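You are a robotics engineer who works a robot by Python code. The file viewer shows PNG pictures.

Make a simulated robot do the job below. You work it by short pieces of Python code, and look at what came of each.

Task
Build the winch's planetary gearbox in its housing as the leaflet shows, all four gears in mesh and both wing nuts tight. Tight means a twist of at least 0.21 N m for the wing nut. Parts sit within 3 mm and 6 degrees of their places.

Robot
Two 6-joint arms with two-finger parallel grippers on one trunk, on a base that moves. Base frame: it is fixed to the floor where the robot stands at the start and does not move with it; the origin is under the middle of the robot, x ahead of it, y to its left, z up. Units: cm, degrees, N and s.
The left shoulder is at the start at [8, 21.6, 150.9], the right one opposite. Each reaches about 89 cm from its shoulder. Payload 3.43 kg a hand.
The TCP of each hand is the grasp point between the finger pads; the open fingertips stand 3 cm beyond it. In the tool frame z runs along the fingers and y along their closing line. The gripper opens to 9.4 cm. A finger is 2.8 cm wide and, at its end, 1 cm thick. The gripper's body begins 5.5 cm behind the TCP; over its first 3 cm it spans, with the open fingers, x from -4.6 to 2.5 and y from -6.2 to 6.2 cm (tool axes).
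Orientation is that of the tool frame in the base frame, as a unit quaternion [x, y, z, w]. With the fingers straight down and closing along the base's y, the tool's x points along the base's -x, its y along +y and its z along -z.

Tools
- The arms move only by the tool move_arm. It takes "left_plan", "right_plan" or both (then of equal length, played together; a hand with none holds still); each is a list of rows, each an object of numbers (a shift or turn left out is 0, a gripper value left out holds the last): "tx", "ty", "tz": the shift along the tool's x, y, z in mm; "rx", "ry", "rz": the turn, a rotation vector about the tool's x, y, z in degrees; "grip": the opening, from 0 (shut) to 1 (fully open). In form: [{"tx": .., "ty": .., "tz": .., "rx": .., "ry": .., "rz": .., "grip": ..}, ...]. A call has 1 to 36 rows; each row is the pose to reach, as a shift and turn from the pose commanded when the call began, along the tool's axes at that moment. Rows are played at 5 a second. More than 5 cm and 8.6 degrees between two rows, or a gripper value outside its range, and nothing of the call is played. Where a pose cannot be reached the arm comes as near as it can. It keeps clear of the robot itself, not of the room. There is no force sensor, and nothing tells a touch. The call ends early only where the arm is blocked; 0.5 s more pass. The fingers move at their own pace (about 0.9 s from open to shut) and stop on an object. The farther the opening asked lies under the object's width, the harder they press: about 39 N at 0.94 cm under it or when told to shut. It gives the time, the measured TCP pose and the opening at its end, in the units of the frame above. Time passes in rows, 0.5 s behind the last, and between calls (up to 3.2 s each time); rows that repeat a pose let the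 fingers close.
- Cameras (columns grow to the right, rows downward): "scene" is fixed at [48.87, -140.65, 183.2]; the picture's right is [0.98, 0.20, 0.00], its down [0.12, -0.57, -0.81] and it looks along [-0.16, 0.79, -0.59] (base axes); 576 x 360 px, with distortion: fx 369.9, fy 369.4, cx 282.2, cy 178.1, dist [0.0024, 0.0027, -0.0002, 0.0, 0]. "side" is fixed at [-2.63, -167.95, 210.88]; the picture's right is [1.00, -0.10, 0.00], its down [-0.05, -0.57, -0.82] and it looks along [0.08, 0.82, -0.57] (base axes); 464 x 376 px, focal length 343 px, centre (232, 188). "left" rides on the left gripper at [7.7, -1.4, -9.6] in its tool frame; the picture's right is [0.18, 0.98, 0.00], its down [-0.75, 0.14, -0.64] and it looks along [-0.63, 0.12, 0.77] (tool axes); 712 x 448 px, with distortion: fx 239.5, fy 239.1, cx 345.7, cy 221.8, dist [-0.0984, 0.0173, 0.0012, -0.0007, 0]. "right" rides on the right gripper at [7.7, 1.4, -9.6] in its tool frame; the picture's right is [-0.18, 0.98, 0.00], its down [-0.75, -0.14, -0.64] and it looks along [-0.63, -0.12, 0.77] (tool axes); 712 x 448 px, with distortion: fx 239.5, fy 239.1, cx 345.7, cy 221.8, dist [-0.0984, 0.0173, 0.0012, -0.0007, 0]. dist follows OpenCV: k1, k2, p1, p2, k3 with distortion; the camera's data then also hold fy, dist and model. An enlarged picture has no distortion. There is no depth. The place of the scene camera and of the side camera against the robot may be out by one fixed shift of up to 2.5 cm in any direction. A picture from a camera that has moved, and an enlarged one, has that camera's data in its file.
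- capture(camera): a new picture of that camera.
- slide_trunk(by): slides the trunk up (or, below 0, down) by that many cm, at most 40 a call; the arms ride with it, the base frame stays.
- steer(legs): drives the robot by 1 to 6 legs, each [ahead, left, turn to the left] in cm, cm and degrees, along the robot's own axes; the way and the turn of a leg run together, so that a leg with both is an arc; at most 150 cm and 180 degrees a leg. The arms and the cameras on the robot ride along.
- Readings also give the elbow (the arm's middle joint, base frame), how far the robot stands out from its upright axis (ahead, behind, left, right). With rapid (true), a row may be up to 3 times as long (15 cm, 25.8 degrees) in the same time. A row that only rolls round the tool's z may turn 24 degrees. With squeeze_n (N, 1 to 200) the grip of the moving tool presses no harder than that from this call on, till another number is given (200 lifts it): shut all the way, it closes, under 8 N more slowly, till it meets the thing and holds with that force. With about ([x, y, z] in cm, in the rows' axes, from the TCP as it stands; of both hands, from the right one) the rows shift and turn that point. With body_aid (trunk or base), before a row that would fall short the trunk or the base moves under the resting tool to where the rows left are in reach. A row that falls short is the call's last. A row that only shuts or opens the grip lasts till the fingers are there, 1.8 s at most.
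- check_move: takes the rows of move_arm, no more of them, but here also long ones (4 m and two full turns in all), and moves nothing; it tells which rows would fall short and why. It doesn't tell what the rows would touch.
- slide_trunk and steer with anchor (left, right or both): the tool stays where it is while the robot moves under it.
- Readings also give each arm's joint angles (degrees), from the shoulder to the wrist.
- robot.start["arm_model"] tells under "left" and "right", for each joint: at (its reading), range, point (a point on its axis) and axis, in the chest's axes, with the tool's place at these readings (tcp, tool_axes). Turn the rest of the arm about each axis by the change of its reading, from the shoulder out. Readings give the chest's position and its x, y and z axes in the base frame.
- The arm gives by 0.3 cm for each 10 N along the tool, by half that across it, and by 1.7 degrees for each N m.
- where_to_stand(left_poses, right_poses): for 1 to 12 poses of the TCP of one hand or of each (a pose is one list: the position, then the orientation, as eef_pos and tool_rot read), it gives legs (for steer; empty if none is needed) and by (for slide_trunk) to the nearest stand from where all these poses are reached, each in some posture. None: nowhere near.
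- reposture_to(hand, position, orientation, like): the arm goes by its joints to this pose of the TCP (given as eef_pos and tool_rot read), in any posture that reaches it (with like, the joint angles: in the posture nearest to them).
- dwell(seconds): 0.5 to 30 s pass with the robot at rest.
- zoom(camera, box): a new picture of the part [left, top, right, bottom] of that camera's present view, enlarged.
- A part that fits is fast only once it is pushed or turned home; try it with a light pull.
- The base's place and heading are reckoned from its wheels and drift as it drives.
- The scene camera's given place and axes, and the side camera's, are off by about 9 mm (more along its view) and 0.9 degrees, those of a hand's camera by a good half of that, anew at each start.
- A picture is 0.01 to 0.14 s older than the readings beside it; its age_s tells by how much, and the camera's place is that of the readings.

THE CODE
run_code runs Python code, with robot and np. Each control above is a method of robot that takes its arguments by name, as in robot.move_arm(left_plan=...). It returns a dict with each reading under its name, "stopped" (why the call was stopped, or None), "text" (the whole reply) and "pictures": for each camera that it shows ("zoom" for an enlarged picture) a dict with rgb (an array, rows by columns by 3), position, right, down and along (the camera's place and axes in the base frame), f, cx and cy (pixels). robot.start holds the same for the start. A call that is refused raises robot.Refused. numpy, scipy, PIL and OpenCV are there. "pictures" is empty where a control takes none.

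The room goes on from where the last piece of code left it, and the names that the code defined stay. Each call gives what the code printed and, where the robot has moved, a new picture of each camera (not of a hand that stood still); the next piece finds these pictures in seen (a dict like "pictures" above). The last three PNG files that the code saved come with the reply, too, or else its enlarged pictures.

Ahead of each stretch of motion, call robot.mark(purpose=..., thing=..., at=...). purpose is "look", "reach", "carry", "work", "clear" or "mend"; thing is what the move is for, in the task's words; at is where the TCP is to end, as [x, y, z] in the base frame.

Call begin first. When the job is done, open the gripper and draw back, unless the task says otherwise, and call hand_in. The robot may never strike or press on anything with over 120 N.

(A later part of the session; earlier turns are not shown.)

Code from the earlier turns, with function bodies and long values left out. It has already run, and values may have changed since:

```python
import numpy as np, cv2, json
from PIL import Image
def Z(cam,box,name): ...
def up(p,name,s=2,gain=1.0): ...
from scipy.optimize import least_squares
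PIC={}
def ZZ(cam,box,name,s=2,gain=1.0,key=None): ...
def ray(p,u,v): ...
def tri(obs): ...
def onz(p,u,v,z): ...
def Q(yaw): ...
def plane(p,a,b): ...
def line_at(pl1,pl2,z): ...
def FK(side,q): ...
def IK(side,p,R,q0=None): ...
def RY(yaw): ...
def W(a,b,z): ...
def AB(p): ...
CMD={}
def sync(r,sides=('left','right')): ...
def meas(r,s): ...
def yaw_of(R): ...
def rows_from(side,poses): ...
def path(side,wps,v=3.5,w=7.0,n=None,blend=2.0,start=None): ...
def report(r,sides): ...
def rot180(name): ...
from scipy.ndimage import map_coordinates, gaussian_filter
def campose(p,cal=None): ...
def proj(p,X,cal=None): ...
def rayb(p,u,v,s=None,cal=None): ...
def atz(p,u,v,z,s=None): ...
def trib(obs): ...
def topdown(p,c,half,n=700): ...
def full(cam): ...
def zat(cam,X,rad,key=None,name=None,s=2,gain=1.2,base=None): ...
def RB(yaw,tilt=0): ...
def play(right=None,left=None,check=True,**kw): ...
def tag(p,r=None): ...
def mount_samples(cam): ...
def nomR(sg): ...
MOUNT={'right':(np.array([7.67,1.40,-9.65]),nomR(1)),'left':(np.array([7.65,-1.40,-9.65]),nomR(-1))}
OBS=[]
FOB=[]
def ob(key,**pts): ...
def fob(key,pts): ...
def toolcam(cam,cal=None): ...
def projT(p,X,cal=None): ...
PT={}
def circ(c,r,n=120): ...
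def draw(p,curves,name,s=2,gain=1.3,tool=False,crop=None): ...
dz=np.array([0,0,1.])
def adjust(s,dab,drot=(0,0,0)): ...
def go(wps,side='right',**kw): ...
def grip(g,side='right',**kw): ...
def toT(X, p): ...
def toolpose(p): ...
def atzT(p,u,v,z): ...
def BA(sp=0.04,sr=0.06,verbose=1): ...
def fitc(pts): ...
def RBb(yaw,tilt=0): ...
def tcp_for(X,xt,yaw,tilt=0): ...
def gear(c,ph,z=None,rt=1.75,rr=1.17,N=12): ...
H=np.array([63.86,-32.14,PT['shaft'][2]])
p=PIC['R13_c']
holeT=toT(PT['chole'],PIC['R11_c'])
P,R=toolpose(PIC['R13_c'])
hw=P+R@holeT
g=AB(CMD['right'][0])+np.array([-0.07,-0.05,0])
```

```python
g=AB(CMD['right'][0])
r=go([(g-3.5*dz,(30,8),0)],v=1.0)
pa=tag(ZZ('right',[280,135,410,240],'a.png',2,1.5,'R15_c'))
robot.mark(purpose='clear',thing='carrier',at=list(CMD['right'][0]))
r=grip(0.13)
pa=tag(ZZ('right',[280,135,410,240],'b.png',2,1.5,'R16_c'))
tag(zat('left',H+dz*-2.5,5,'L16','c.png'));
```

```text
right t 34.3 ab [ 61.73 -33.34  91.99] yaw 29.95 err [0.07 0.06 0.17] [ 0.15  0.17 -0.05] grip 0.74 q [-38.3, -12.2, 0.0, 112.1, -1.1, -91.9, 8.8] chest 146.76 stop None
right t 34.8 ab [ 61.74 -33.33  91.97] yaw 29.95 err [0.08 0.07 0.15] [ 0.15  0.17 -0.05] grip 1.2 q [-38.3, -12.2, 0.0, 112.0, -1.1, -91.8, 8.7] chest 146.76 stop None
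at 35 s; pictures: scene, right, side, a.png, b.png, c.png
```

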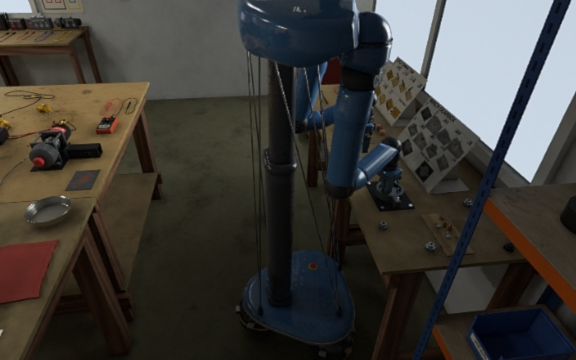

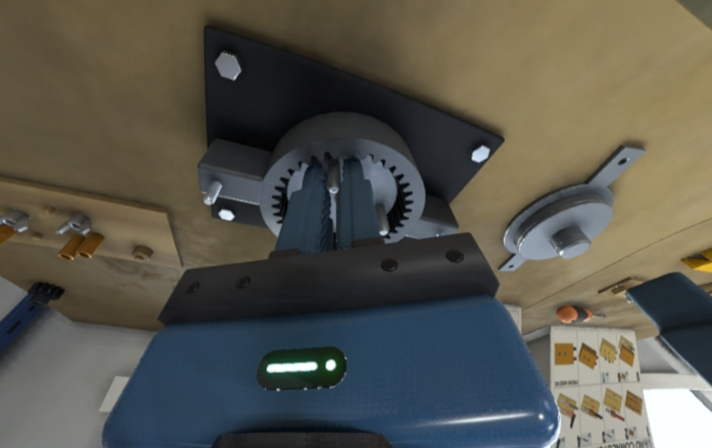

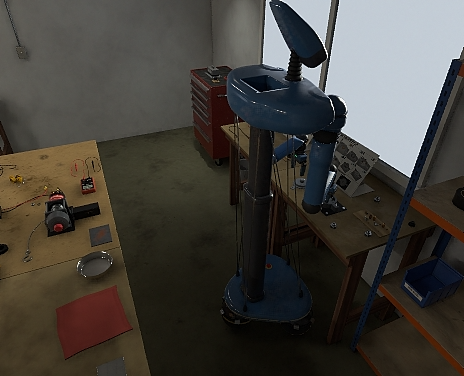

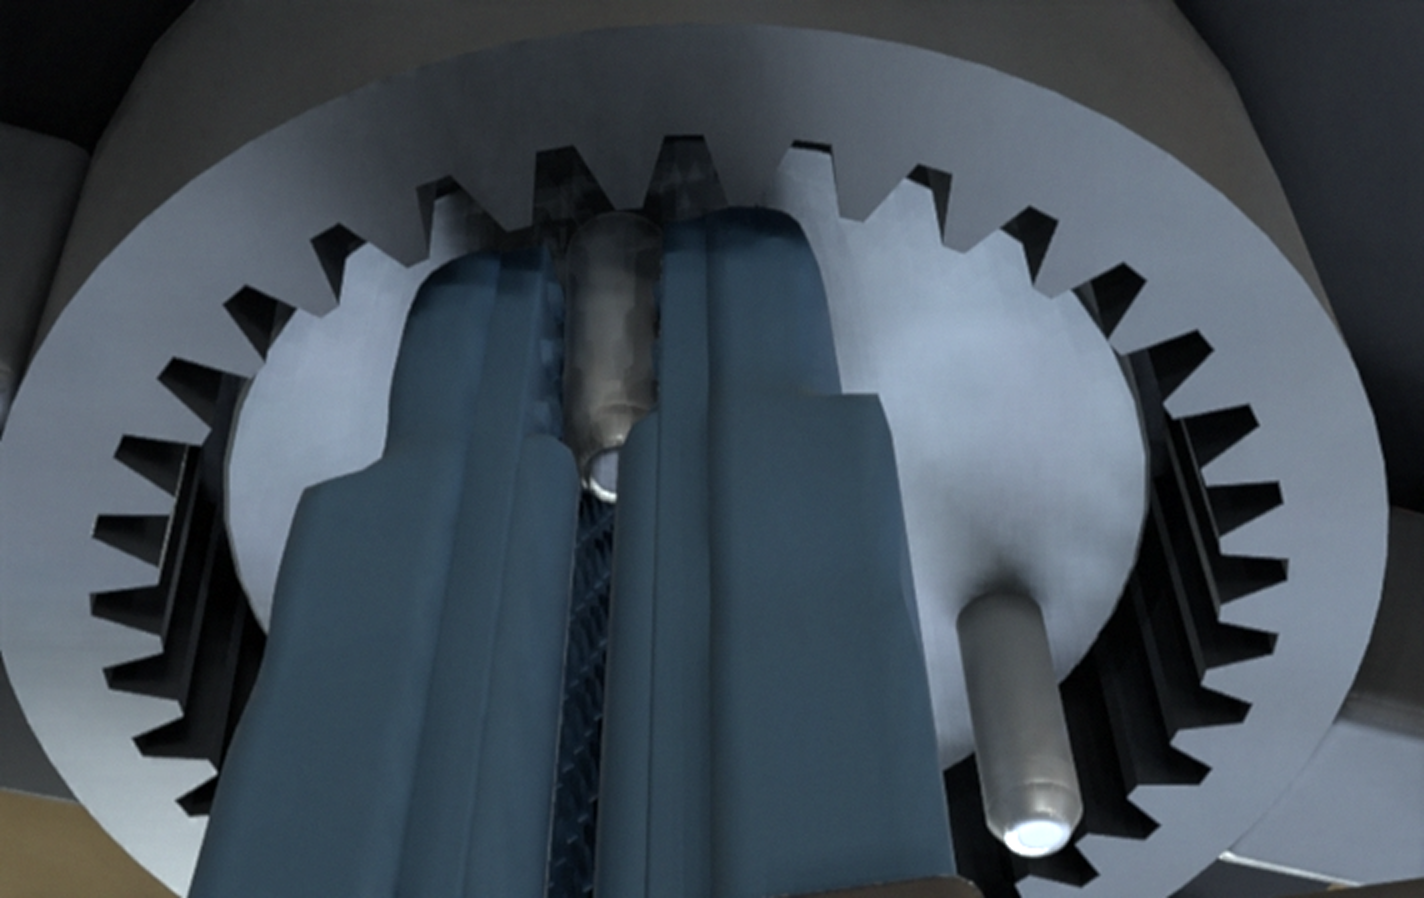

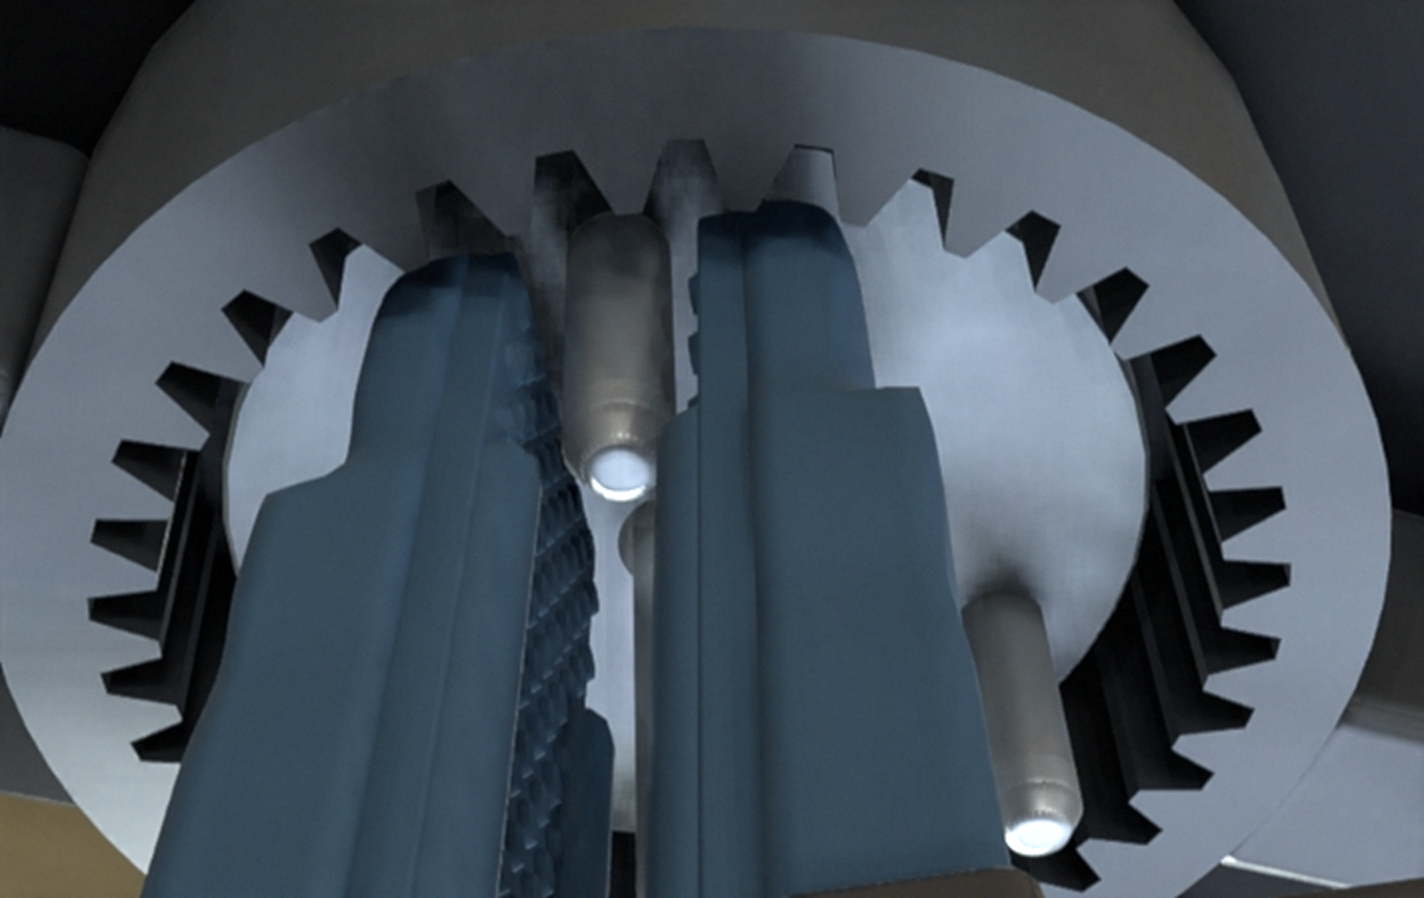

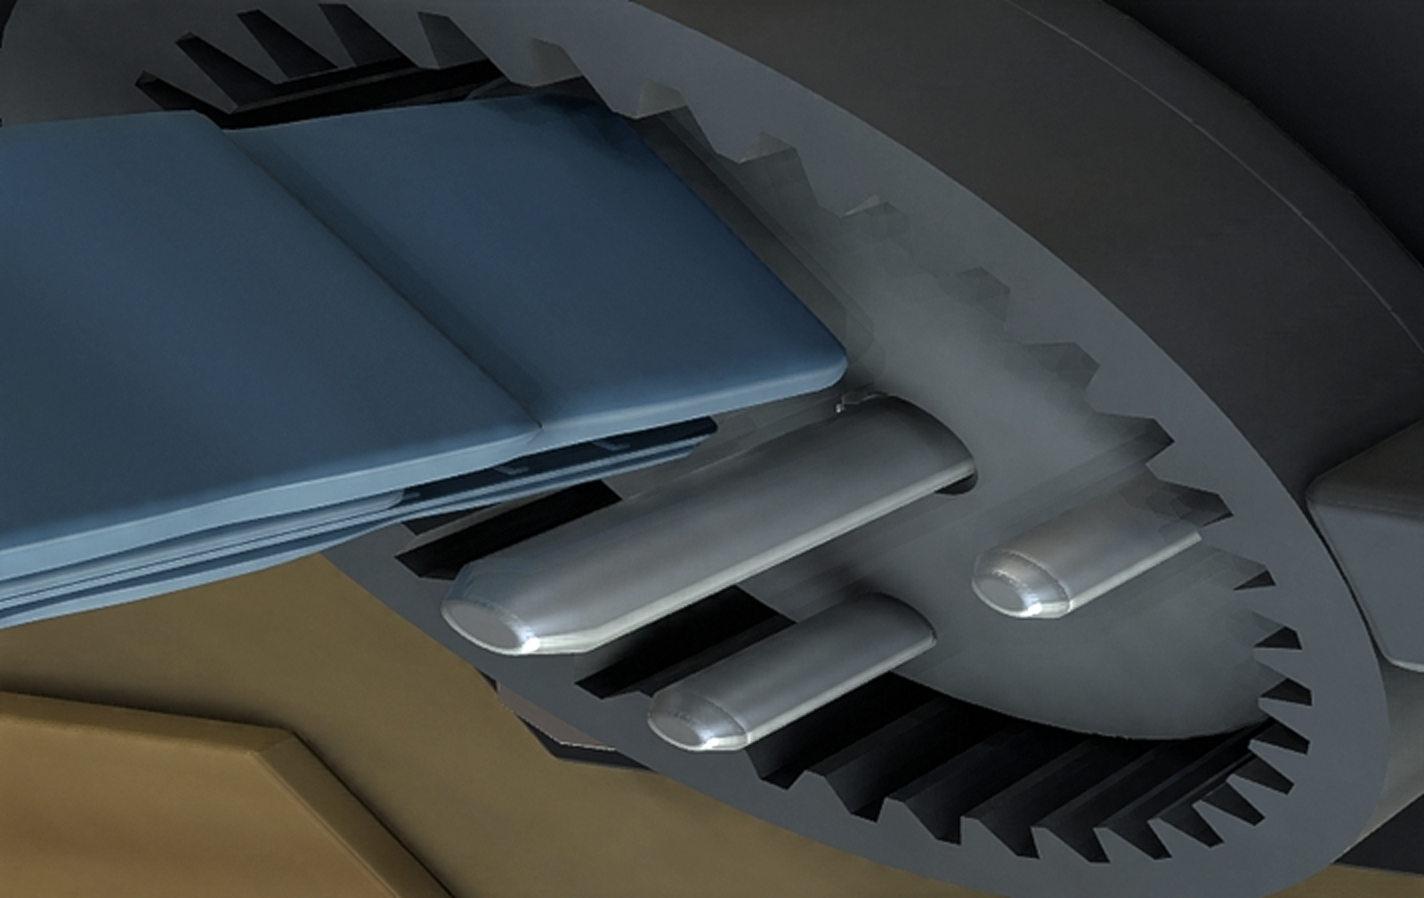

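```python
def occl_tool(XT,cam,gw,extra=()):
    o,_=toolcam(cam);h=gw/2
    boxes=[((-1.55,h-.05,.6),(1.55,h+1.25,3.1)),((-1.55,-h-1.25,.6),(1.55,-h+.05,3.1)),((-1.6,h-.3,-6),(1.6,h+2.1,.9)),((-1.6,-h-2.1,-6),(1.6,-h+.3,.9)),((-4.6,-6.5,-12),(2.7,6.5,-5.0))]+list(extra)
    d=XT-o;m=np.zeros(len(XT),bool)
    for lo,hi in boxes:
        t1=(np.array(lo)-o)/d;t2=(np.array(hi)-o)/d
        tn=np.minimum(t1,t2).max(1);tf=np.maximum(t1,t2).min(1);m|=(tn<tf)&(tn<0.995)&(tf>0)
    return m
def occl_cyl(X,o,c,r,z0,z1):
    ts=np.linspace(0.0,0.99,160)[:,None,None];Q=o+ts*(X-o)[None]
    return ((np.hypot(Q[...,0]-c[0],Q[...,1]-c[1])<r)&(Q[...,2]>z0)&(Q[...,2]<z1)).any(0)
def segs(poly,per=3,keep=None):
    P=[];T=[]
    for i in range(len(poly)-1):
        if keep is not None and not keep[i]: continue
        for f in (np.arange(per)+1)/(per+1): P.append(poly[i]*(1-f)+poly[i+1]*f);T.append(poly[i+1]-poly[i])
    T=np.array(T);return np.array(P),T/np.linalg.norm(T,axis=1)[:,None]
def cpts(c,r,n=90):
    t=np.arange(n)*2*np.pi/n;return np.array(c)+r*np.stack([np.cos(t),np.sin(t),0*t],-1),np.stack([-np.sin(t),np.cos(t),0*t],-1)
def edgefit(p,model,x0,sig,vis=None,ranges=(14,8,4,3),thr=1.0,name=None):
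    """model(x)->(uv, uv of a point a little along the edge, polarity); polarity +1: brighter to the left of travel seen from above"""
    G=gaussian_filter(p['rgb'].astype(np.float32).mean(2),0.9);G=np.log(G+12)*60;Hh,Ww=G.shape;x=np.array(x0,float);sig=np.array(sig,float)
    for rg in ranges:
        uv,uv2,pol=model(x);t=uv2-uv;t/=np.linalg.norm(t,axis=1)[:,None];n=np.stack([t[:,1],-t[:,0]],1)
        ok=(uv[:,0]>rg)&(uv[:,0]<Ww-rg-1)&(uv[:,1]>rg)&(uv[:,1]<Hh-rg-1)
        if vis is not None: ok&=vis(x)
        s=np.arange(-rg-.5,rg+.51,.25);pr=0
        for k in (-1,0,1):
            Qq=uv[:,None]+s[None,:,None]*n[:,None]+k*t[:,None];pr=pr+map_coordinates(G,[Qq[...,1],Qq[...,0]],order=1,mode='nearest')/3
        g=(pr[:,4:]-pr[:,:-4]);sc=s[2:-2];g=np.where(pol[:,None]==0,np.abs(g),g*pol[:,None])
        j=(g*np.exp(-.5*(sc/rg)**2)).argmax(1);gm=g[np.arange(len(j)),j];ok&=(gm>thr)&(j>0)&(j<len(sc)-1)
        tgt=uv+sc[j][:,None]*n
        f=lambda y:np.r_[((model(y)[0]-tgt)*n).sum(1)[ok]/1.0,(y-x0)/sig]
        so=least_squares(f,x,loss='cauchy',f_scale=max(.6,rg/6),x_scale=sig);x=so.x
    e=so.fun[:ok.sum()]
    if name:
        im=cv2.resize(np.clip(p['rgb']*1.4,0,255).astype(np.uint8),None,fx=2,fy=2,interpolation=cv2.INTER_CUBIC)
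        for q_,o_ in zip(model(x)[0],ok): cv2.circle(im,tuple(np.round((q_*2+.5)*16).astype(int).tolist()),24,(0,255,0) if o_ else (255,0,0),-1,cv2.LINE_AA,4)
        Image.fromarray(im).save(name)
    return x,dict(n=int(ok.sum()),inl=int((np.abs(e)<1).sum()),med=round(float(np.median(np.abs(e))),2))
RING=dict(c=np.array([63.86,-32.13,89.98]),ph=0.,rt=4.3,rr=4.8,wt=1.5,wr=1.45,ro=5.6)
def ringpoly(R_):
    pts=[]
    for k in range(36):
        a=R_['ph']+10*k
        for r_,d in ((R_['rt'],-5+R_['wt']),(R_['rr'],-R_['wr']),(R_['rr'],R_['wr']),(R_['rt'],5-R_['wt'])): pts.append((r_*np.cos(np.radians(a+d)),r_*np.sin(np.radians(a+d)),0))
    return np.array(pts+pts[:1])+R_['c']
def ringpts(R_):
    P,T=segs(ringpoly(R_),2);P2,T2=cpts(R_['c'],R_['ro'],120);return np.vstack([P,P2]),np.vstack([T,T2])
def visworld(p,X,extra=(),cyl=()):
    m=np.zeros(len(X),bool);o,Rc=campose(p)
    if p['cam'] in MOUNT and 'gw' in p:
        oT,RT=toolcam(p['cam']);m|=occl_tool(oT+(X-o)@Rc@RT.T,p['cam'],p['gw'],extra)
    for c in cyl: m|=occl_cyl(X,o,*c)
    return ~m
SH=((63.86,-32.13),.6,87,92.9)
for key in ('R5_h','R6_h','R9_h','R13_h','L5_h','L2_h'):
    p=PIC[key];P0,_=ringpts(RING);v=visworld(p,P0,extra=[((-2,-1.7,2),(2,1.7,3))] if key=='R6_h' else ([((-6,-4.1,2),(2.3,4.1,4.8))] if key=='R13_h' else ()),cyl=[SH])
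    def model(x):
        R_=dict(c=x[:3],ph=x[3],rt=x[4],rr=x[5],wt=x[6],wr=x[7],ro=x[8]);P,T=ringpts(R_);return proj(p,P),proj(p,P+.01*T),np.zeros(len(P))
    x,info=edgefit(p,model,np.r_[RING['c'],0,4.3,4.8,1.5,1.45,5.6],[.2,.2,.001,1,.1,.1,.5,.5,.1],vis=lambda x:v,ranges=(7,5,3,2),name='a.png' if key=='R9_h' else None);print(key,x,info)
```

```text
R5_h [ 63.83  -32.167  89.98   -0.156   4.27    4.781   1.369   1.308   5.577] {'n': 334, 'inl': 333, 'med': 0.25}
R6_h [ 63.82  -32.156  89.98   -0.043   4.268   4.776   1.455   1.25    5.579] {'n': 248, 'inl': 240, 'med': 0.26}
R9_h [ 63.833 -32.135  89.98   -0.06    4.261   4.771   1.358   1.304   5.561] {'n': 196, 'inl': 192, 'med': 0.24}
R13_h [ 63.812 -32.144  89.98   -0.086   4.291   4.79    1.313   1.308   5.582] {'n': 140, 'inl': 139, 'med': 0.23}
L5_h [ 63.846 -32.081  89.98   -0.025   4.287   4.808   1.28    1.456   5.587] {'n': 330, 'inl': 322, 'med': 0.24}
L2_h [ 63.835 -32.096  89.98   -0.      4.271   4.79    1.343   1.398   5.58 ] {'n': 381, 'inl': 369, 'med': 0.24}
at 35 s; pictures: a.png
```

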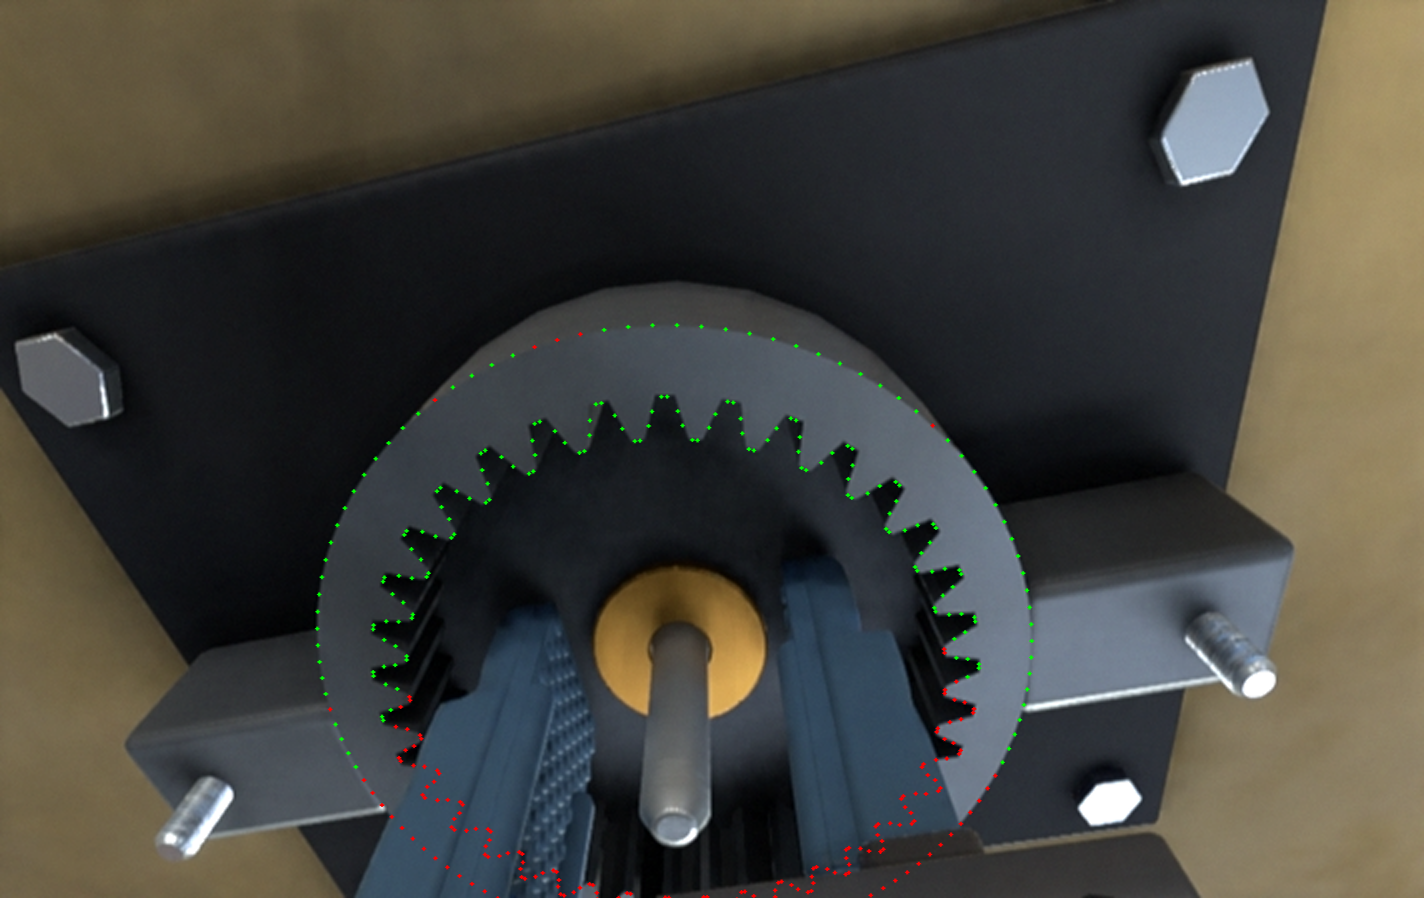

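```python
RING.update(c=np.array([63.85,-32.135,89.94]),ph=-.06,rt=4.285,rr=4.795,wt=1.35,wr=1.32,ro=5.59)
H=np.array([63.85,-32.13,92.74])
def loc(p,extra=(),cyl=(),name=None,ranges=(12,7,4,2)):
    P,T=ringpts(RING);q={a:b for a,b in p.items() if a not in('dp','dr')};v=visworld(q,P,extra,[SH]+list(cyl))
    def model(x):
        q['dp']=x[:3];q['dr']=x[3:];return proj(q,P),proj(q,P+.01*T),np.zeros(len(P))
    x,info=edgefit(p,model,np.zeros(6),[.1,.1,.1,.04,.04,.04],vis=lambda x:v,ranges=ranges,name=name)
    for o in list(PIC.values())+[p]:
        if o.get('cam')==p['cam'] and o.get('t')==p['t']: o['dp']=x[:3];o['dr']=x[3:]
    print('loc',p['cam'],x,info);return x
loc(PIC['R16_c']);loc(PIC['L16'],name='a.png')
print(trib([(PIC['R16_c'],1038,834),(PIC['L16'],1003,594)]))
def pol(X): return np.hypot(X[0]-H[0],X[1]-H[1]).round(3),np.degrees(np.arctan2(X[1]-H[1],X[0]-H[0])).round(2)
for p,u,v in [(PIC['R16_c'],620,471),(PIC['R16_c'],1038,834),(PIC['L16'],1003,594),(PIC['L16'],678,729)]: print(pol(atz(p,u,v,90.8)))
print(atz(PIC['L16'],485,626,H[2]))
for k in ('bush1b','bush2','bush3','nut1','nut2'): print(k,PT[k])
for pts in ([(990,281),(1262,112)],[(482,499),(753,387)]):
    print([trib([(PIC['R3_b'],*a),(PIC['R1_b'],*b_)])[0] for a,b_ in zip(pts,[(1188,240),(0,0)] if pts[0][0]>900 else [(572,472),(847,387)])])
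```

```text
loc right [ 0.05   0.049  0.037  0.005 -0.005  0.011] {'n': 180, 'inl': 169, 'med': 0.27}
loc left [ 0.015 -0.068 -0.056  0.054 -0.151  0.011] {'n': 274, 'inl': 258, 'med': 0.26}
(array([ 63.885, -29.146,  90.964]), array([0.001, 0.001]))
(np.float64(2.845), np.float64(-150.14))
(np.float64(3.102), np.float64(86.16))
(np.float64(2.793), np.float64(86.76))
(np.float64(3.232), np.float64(-33.05))
[ 63.829 -32.102  92.74 ]
bush1b [ 77.61  -53.948  88.956]
bush2 [ 78.633 -55.964  88.955]
bush3 [ 79.065 -62.542  88.958]
nut1 [ 74.859 -54.269  87.694]
nut2 [ 76.046 -59.967  87.696]
[array([ 75.226, -55.53 ,  88.455]), array([ 77.94 , -65.918,  44.285])]
[array([ 76.214, -61.273,  88.468]), array([ 75.956, -58.459,  87.891])]
at 35 s; pictures: a.png
```

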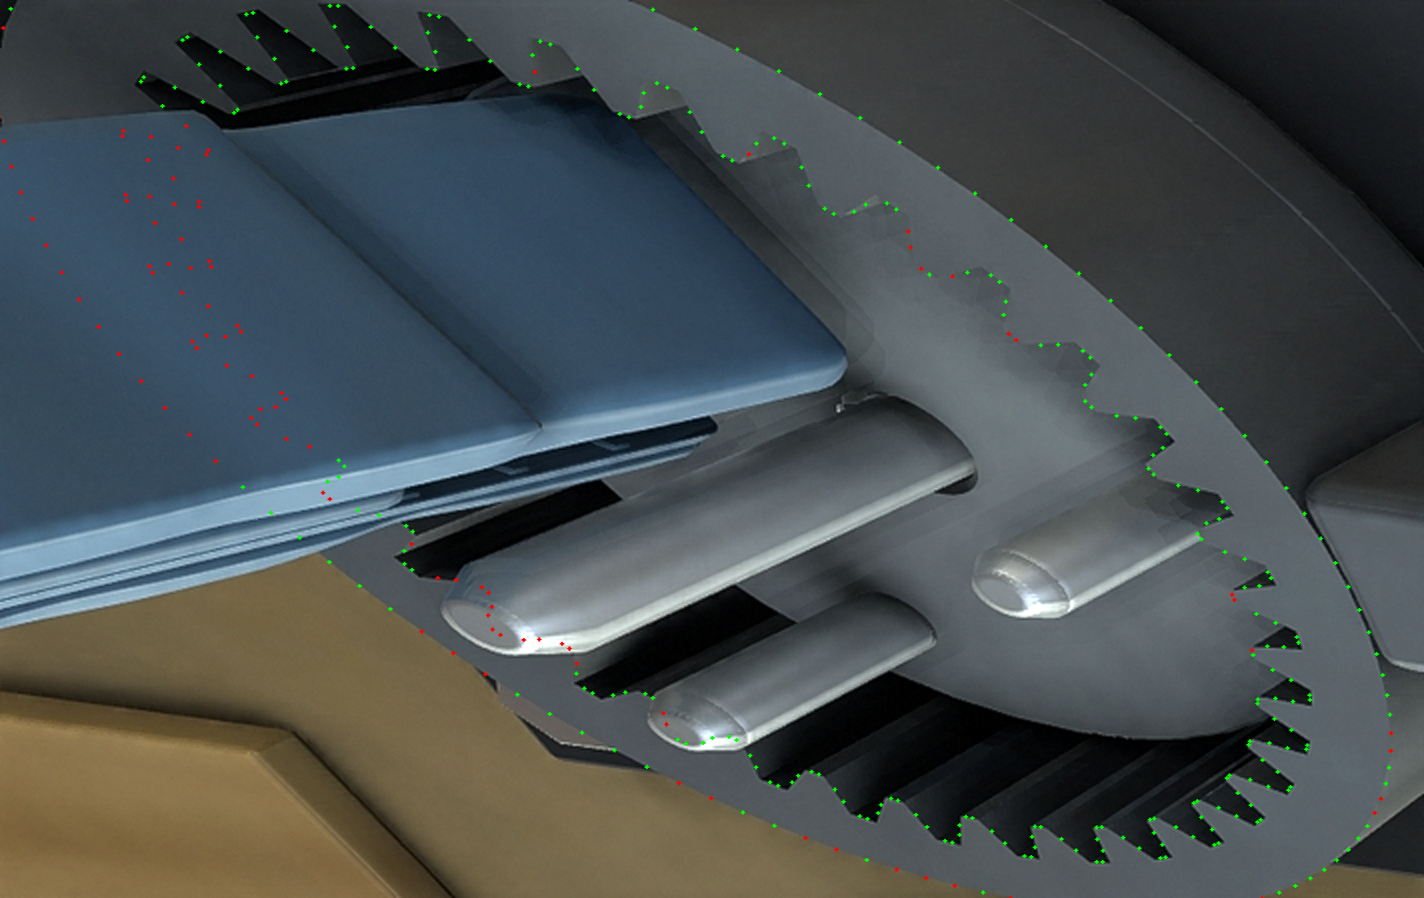

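```python
g=AB(CMD['right'][0])
B3=PT['bush3'].copy()
gp=tcp_for(B3,[-0.7,0,2.0],-30);print(gp)
robot.mark(purpose='reach',thing='bush 1',at=list(W(*gp)))
r=go([((g[0],g[1],97.0),(30,8),0.13),((72,-47,96.5),(0,4),0.24),(gp+3.2*dz,-30,0.24)],blend=0.8)
b=full('right')
p=tag(zat('right',B3-0.8*dz,2.2,'R17_b',base=b))
def fit_annulus(p,c,radii,pols,extra=(),name=None,sz=0.001,ranges=(16,8,4,2),sxy=.3,cyl=()):
    def pts(x):
        a=[cpts(x[:3],r_,72) for r_ in radii];return np.vstack([u[0] for u in a]),np.vstack([u[1] for u in a])
    pl=np.repeat(pols,72).astype(float)
    def model(x):
        P,T=pts(x);return proj(p,P),proj(p,P+.01*T),pl
    x,info=edgefit(p,model,np.array(c,float),[sxy,sxy,sz],vis=lambda x:visworld(p,pts(x)[0],extra,cyl),ranges=ranges,name=name);print('fit',x,info);return x
c=fit_annulus(p,B3,[0.615,0.44],[1,-1],name='a.png')
tag(zat('right',[77,-56,88],4,'R17_o','b.png',base=b));
tag(zat('left',H+dz*-2.5,5.5,'L17','c.png'));
```

```text
[ 78.459 -62.192  90.958]
right t 38.3 ab [ 78.53 -62.13  94.04] yaw -29.99 err [ 0.07  0.07 -0.12] [ 0.11 -0.01  0.01] grip 2.26 q [14.0, 10.6, 0.0, 91.3, 0.1, -101.8, 16.5] chest 146.76 stop None
fit [ 79.043 -62.575  88.958] {'n': 58, 'inl': 48, 'med': 0.3}
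at 38 s; pictures: scene, right, side, a.png, b.png, c.png
```

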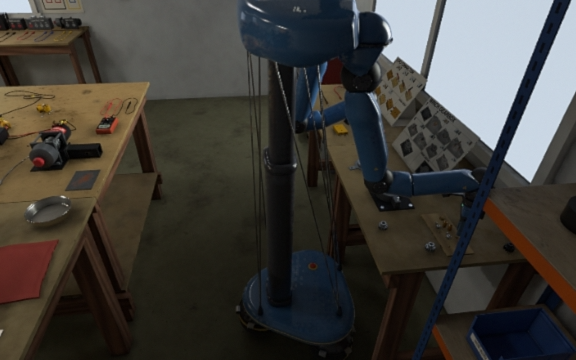

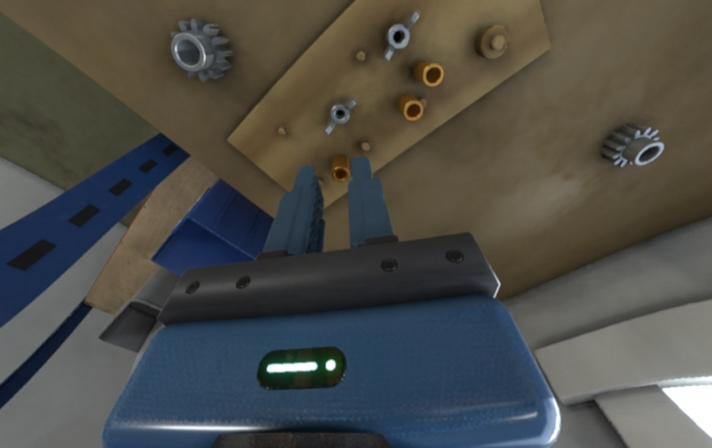

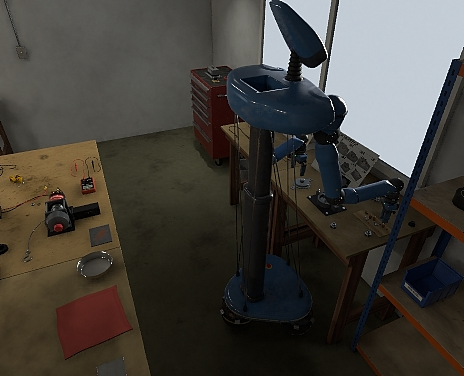

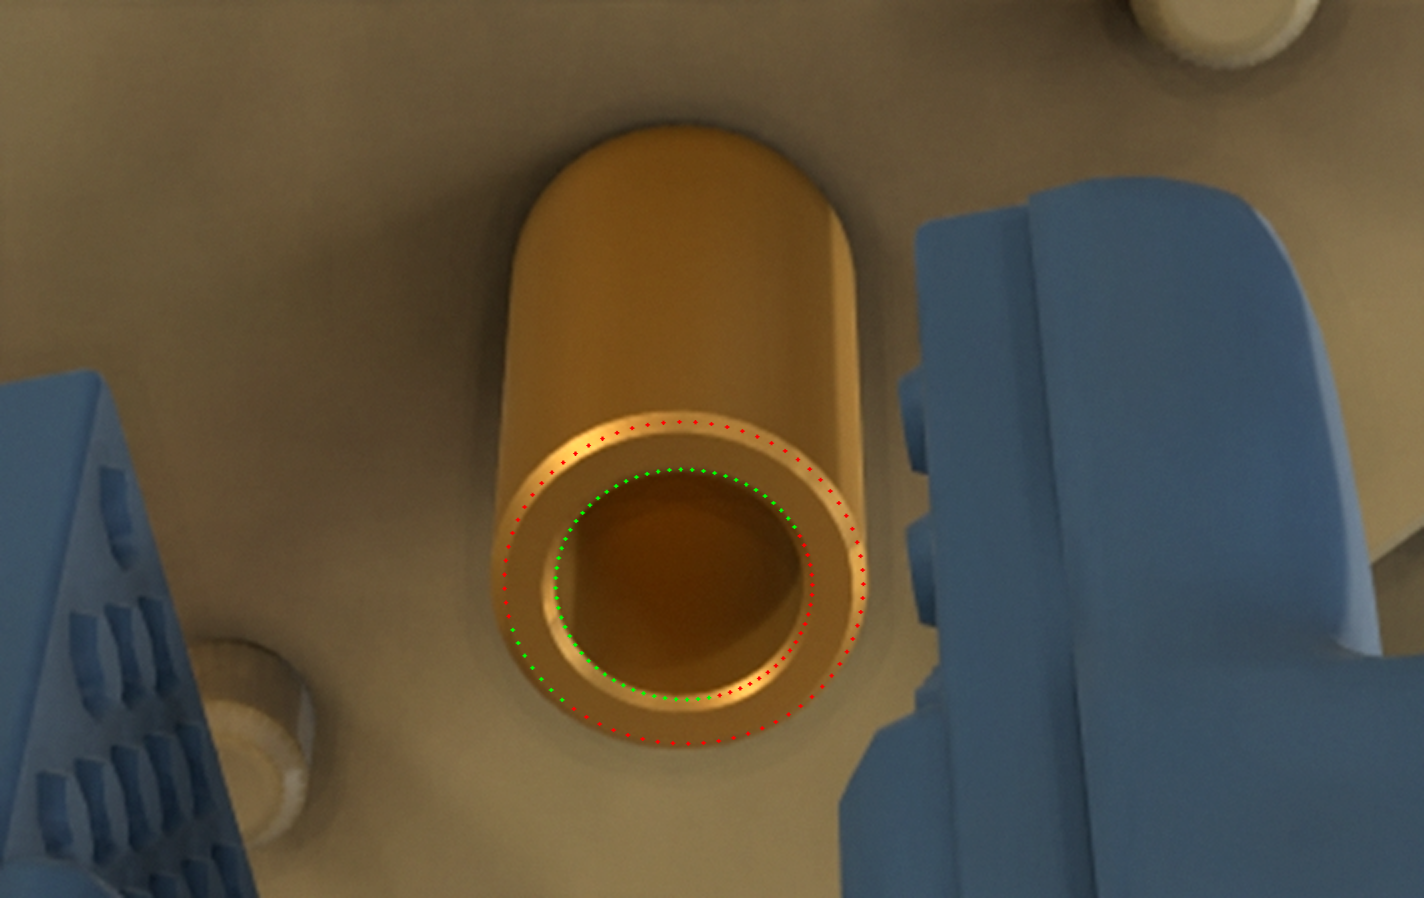

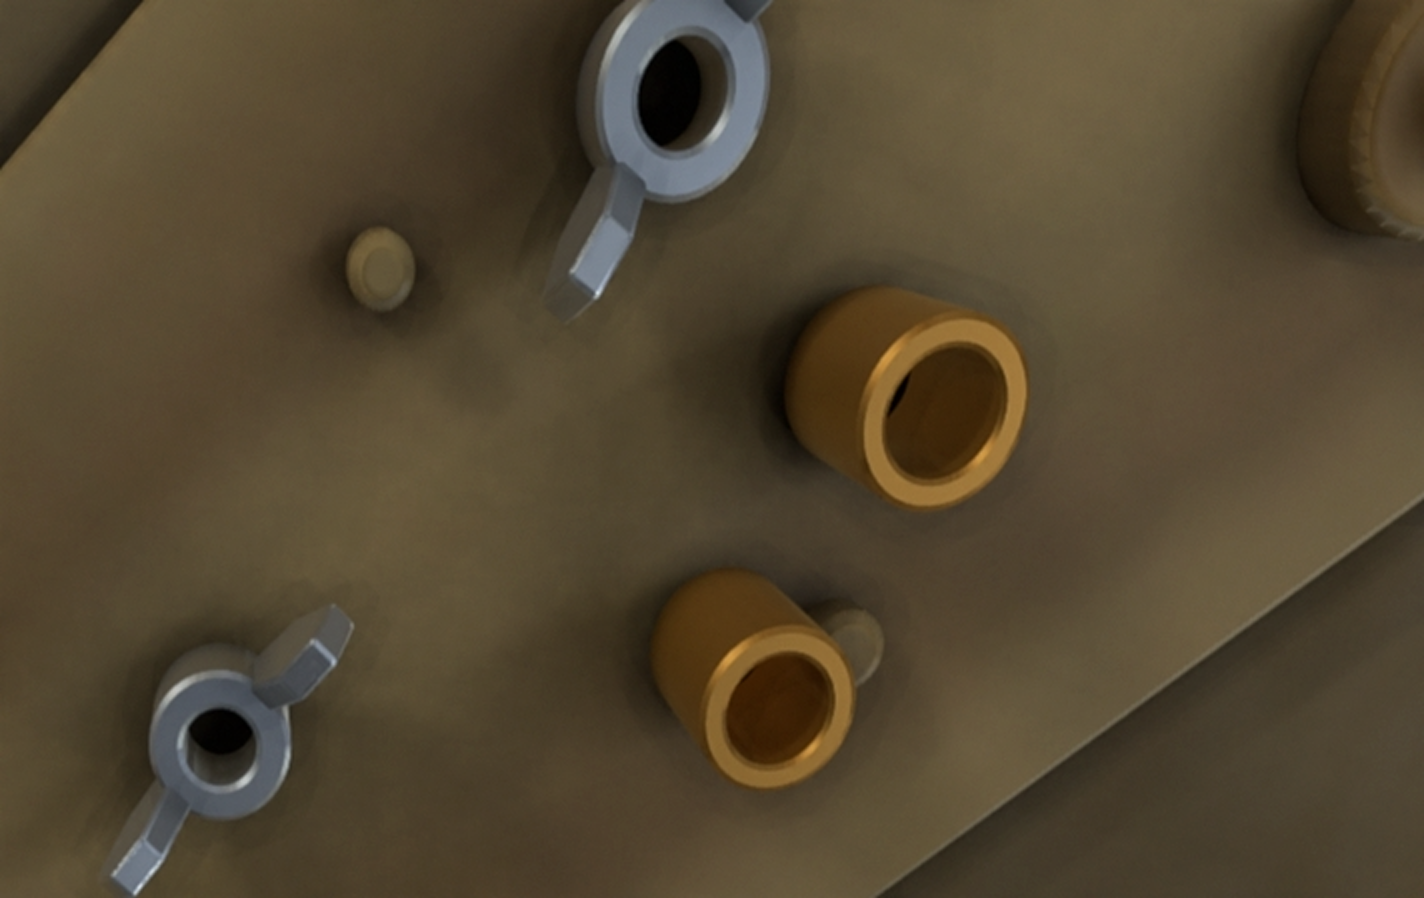

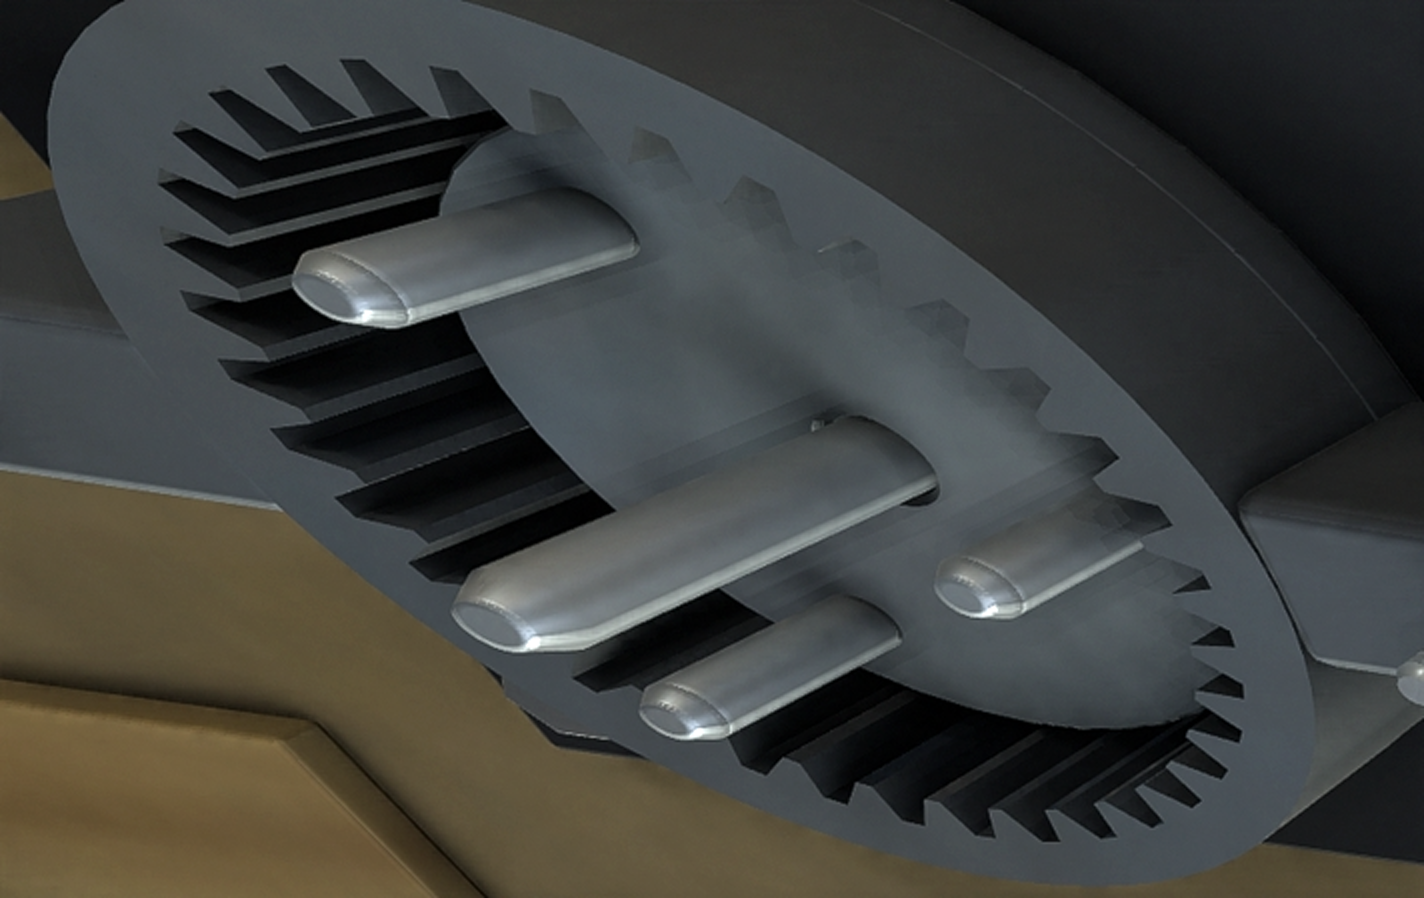

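```python
ob('R17_b',bush3=(680,588));ob('R17_o',bush1b=(945,412),bush2=(780,709),nut1=(685,89),nut2=(220,746))
fob('R17_b',{(1,1):(916,226),(1,-1):(99,369)})
OBS[-5]=OBS[-5][:3]+(2.0,)
tag(zat('right',[67.5,-64.5,88],2.8,'R17_pn','b.png',base=b))
BA(sp=0.06,sr=0.12,verbose=0)
loc(PIC['L17'])
for u,v in [(322,295),(962,597),(669,720)]: print(pol(atz(PIC['L17'],u,v,90.96)))
B3=PT['bush3'].copy();P,R=toolpose(PIC['R17_b']);off=P-AB(CMD['right'][0]);print(B3,'true-cmd',off)
gp=tcp_for(B3,[-0.7,0,2.0],-30)-off*np.array([1,1,0]);print(gp)
r=go([(gp,-30,0.24)],v=1.3)
p=tag(ZZ('right',[305,150,375,215],'a.png',2,1.3,'R18_b'));print(toT(B3,p))
draw(p,[circ(B3,.6),circ(B3,.47),circ(B3-2.38*dz,.63)],'a.png');
```

```text
cost 56.5 n 206
calR [ 0.524  0.583 -0.749  0.227  0.261  0.146] [0.031 0.052 0.084 0.155 0.109 0.075]
calL [ 0.65   0.131 -0.144 -0.32   0.109  0.029] [0.037 0.05  0.067 0.146 0.113 0.083]
{'xh': 1.365, 'd': 0.083, 'z': 3.008}
[('R1_f', (-1, 1), array([ 0.3, -1.9])), ('R10_c', (-1, -1), array([0.4, 3.7])), ('R17_b', (1, 1), array([ 2.7, -0.8])), ('R17_b', (1, -1), array([-2.7,  0.4]))]
loc left [-0.023 -0.067  0.038  0.064 -0.139 -0.005] {'n': 331, 'inl': 317, 'med': 0.26}
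(np.float64(3.022), np.float64(-149.66))
(np.float64(2.968), np.float64(89.18))
(np.float64(2.972), np.float64(-30.42))
[ 79.135 -62.575  88.835] true-cmd [-0.027 -0.049 -0.139]
[ 78.555 -62.177  90.835]
right t 39.6 ab [ 78.53 -62.2   90.72] yaw -29.87 err [-0.03 -0.02 -0.11] [ 0.   -0.    0.13] grip 2.26 q [14.0, 10.4, 0.0, 85.5, 0.1, -95.9, 16.5] chest 146.76 stop None
[-0.68  -0.038  1.874]
at 40 s; pictures: scene, right, side, b.png, a.png
```

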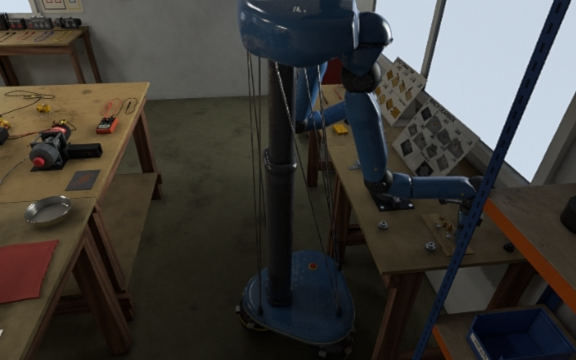

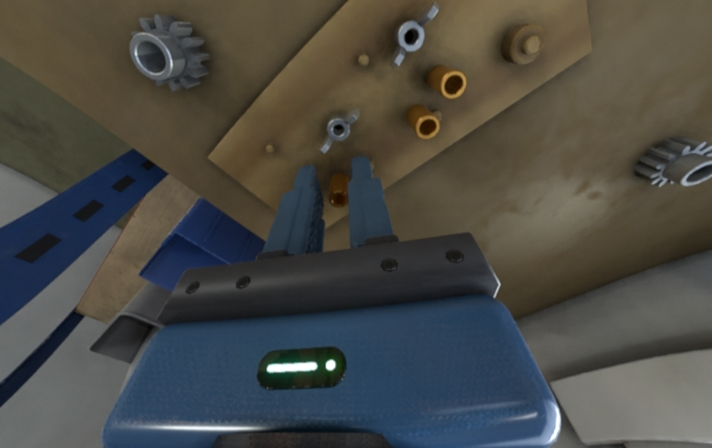

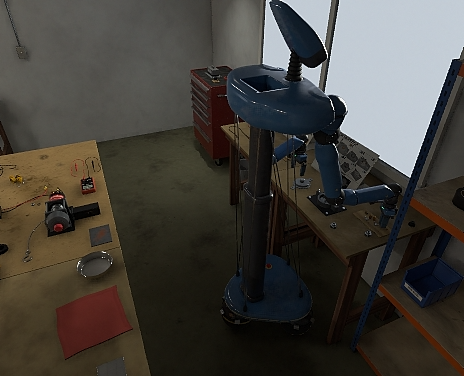

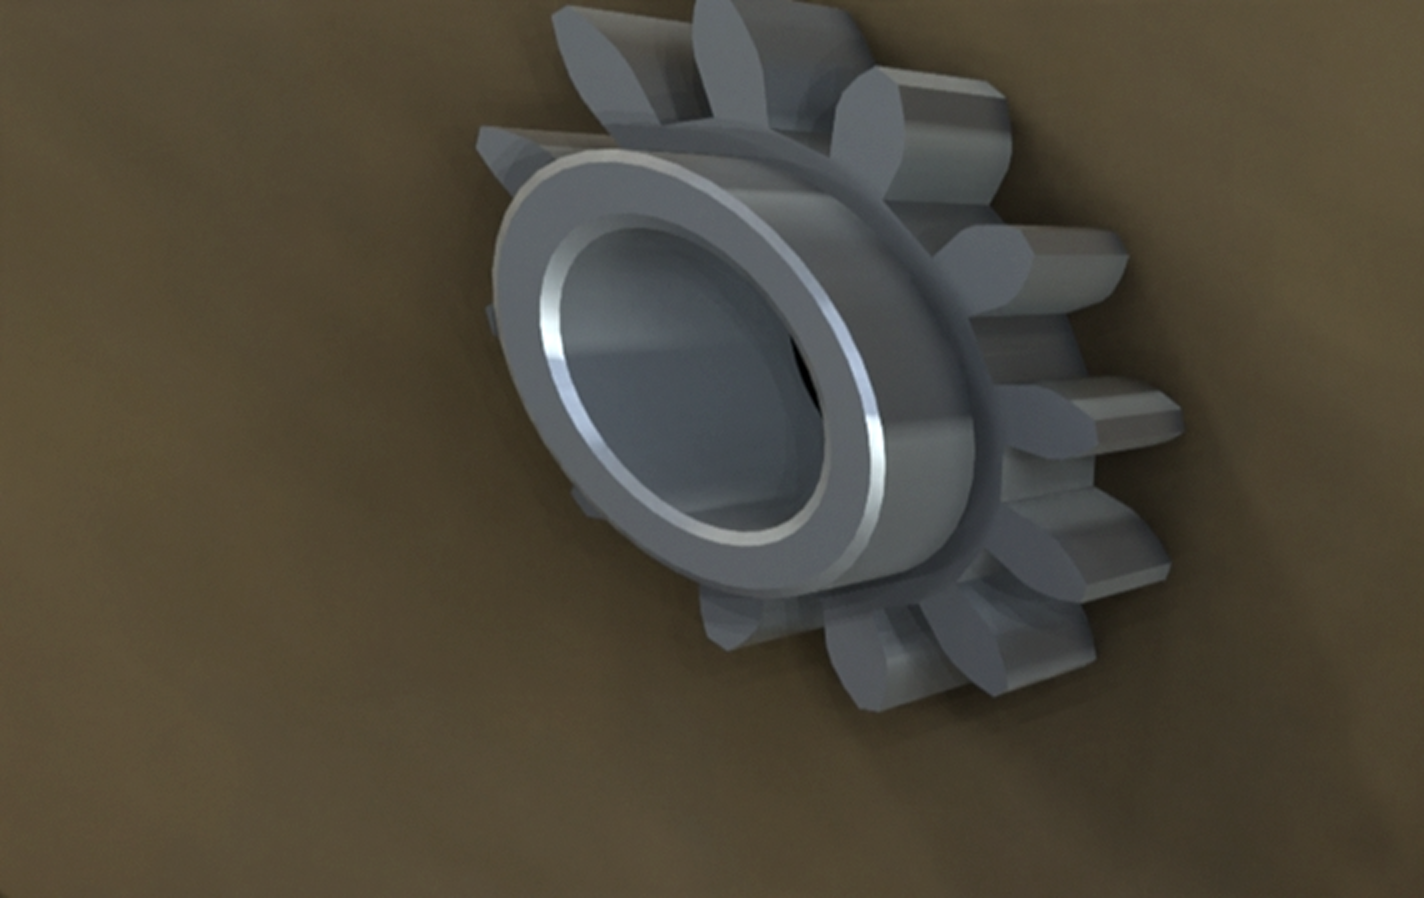

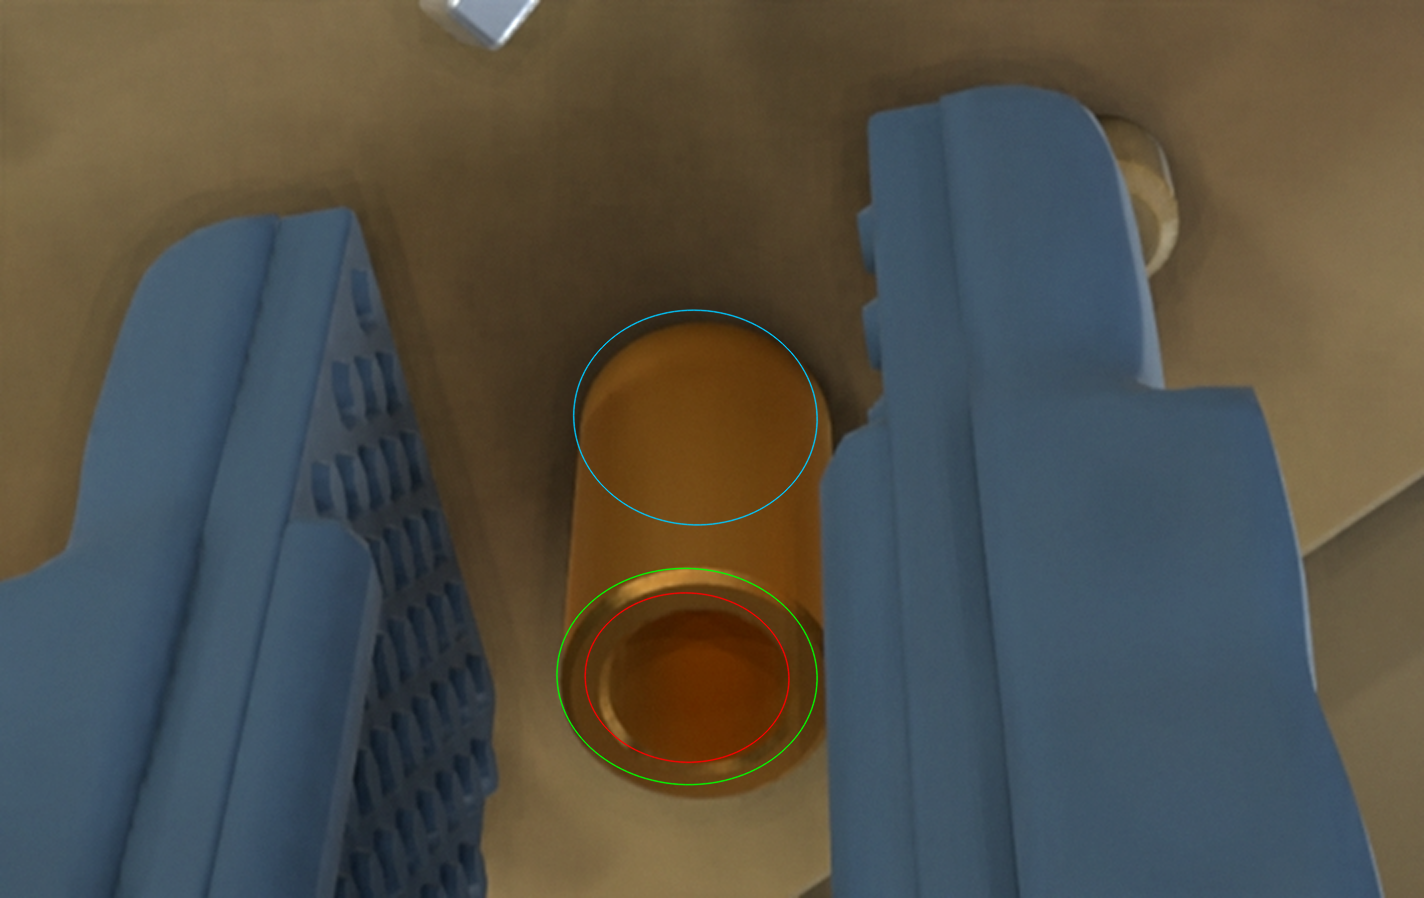

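```python
FOB[:]=[f_ for f_ in FOB if f_[0]!='R17_b']
ob('R18_b',bush3=(700,692));OBS[-1]=OBS[-1][:3]+(2.0,)
BA(sp=0.06,sr=0.12,verbose=0)
print(PT['shaft'],PT['bush3']);bT=toT(PT['bush3'],PIC['R18_b']);print('bush top in tool',bT)
r=grip(0.0,squeeze_n=20)
PINZ=90.96;CANG=89.6
def pin(k): a=np.radians(CANG+120*k);return np.array([H[0]+3*np.cos(a),H[1]+3*np.sin(a),PINZ])
BL=2.38
bT[1]=0
hv=tcp_for(pin(2)+0.6*dz,bT+BL*dz,-30);print(hv)
robot.mark(purpose='carry',thing='bush 1',at=list(W(*(hv-3.1*dz))))
g=AB(CMD['right'][0])
r=go([((g[0],g[1],94.5),-30,0),((hv[0]+2,hv[1]-4.5,97),-30,0),(hv,-30,0)],blend=1.2)
p=tag(ZZ('right',[305,150,375,215],'a.png',2,1.3,'R19_b'))
b=full('right');q=tag(zat('right',RING['c'],6,'R19_h',base=b));loc(q,extra=[((-1.5,-.7,1.8),(0,.7,4.4))],name='b.png')
tag(zat('left',H+dz*-1.5,5.5,'L19','c.png'));
```

```text
cost 48.5 n 204
calR [ 0.524  0.595 -0.867  0.194  0.268  0.148] [0.031 0.051 0.083 0.153 0.107 0.076]
calL [ 0.663  0.142 -0.225 -0.322  0.084  0.012] [0.037 0.05  0.068 0.145 0.112 0.083]
{'xh': 1.376, 'd': 0.108, 'z': 3.01}
[('R1_f', (-1, 1), array([ 0.1, -1.8])), ('R10_c', (-1, -1), array([0.1, 3.8]))]
[ 63.855 -32.123  92.733] [ 79.088 -62.551  88.947]
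bush top in tool [-0.679  0.022  1.739]
right t 40.8 ab [ 78.56 -62.21  90.69] yaw -29.99 err [ 0.   -0.03 -0.14] [0.01 0.11 0.01] grip 1.21 q [14.0, 10.5, 0.0, 85.3, 0.1, -95.9, 16.5] chest 146.76 stop None
[ 65.849 -33.308  95.679]
right t 44.1 ab [ 65.93 -33.39  95.61] yaw -29.99 err [ 0.08 -0.08 -0.07] [ 0.34 -0.04  0.01] grip 1.2 q [-33.3, -1.7, 0.0, 109.0, 0.2, -107.0, 63.8] chest 146.76 stop None
loc right [ 0.056 -0.073 -0.073 -0.001 -0.255 -0.001] {'n': 263, 'inl': 259, 'med': 0.24}
at 44 s; pictures: scene, right, side, a.png, b.png, c.png
```

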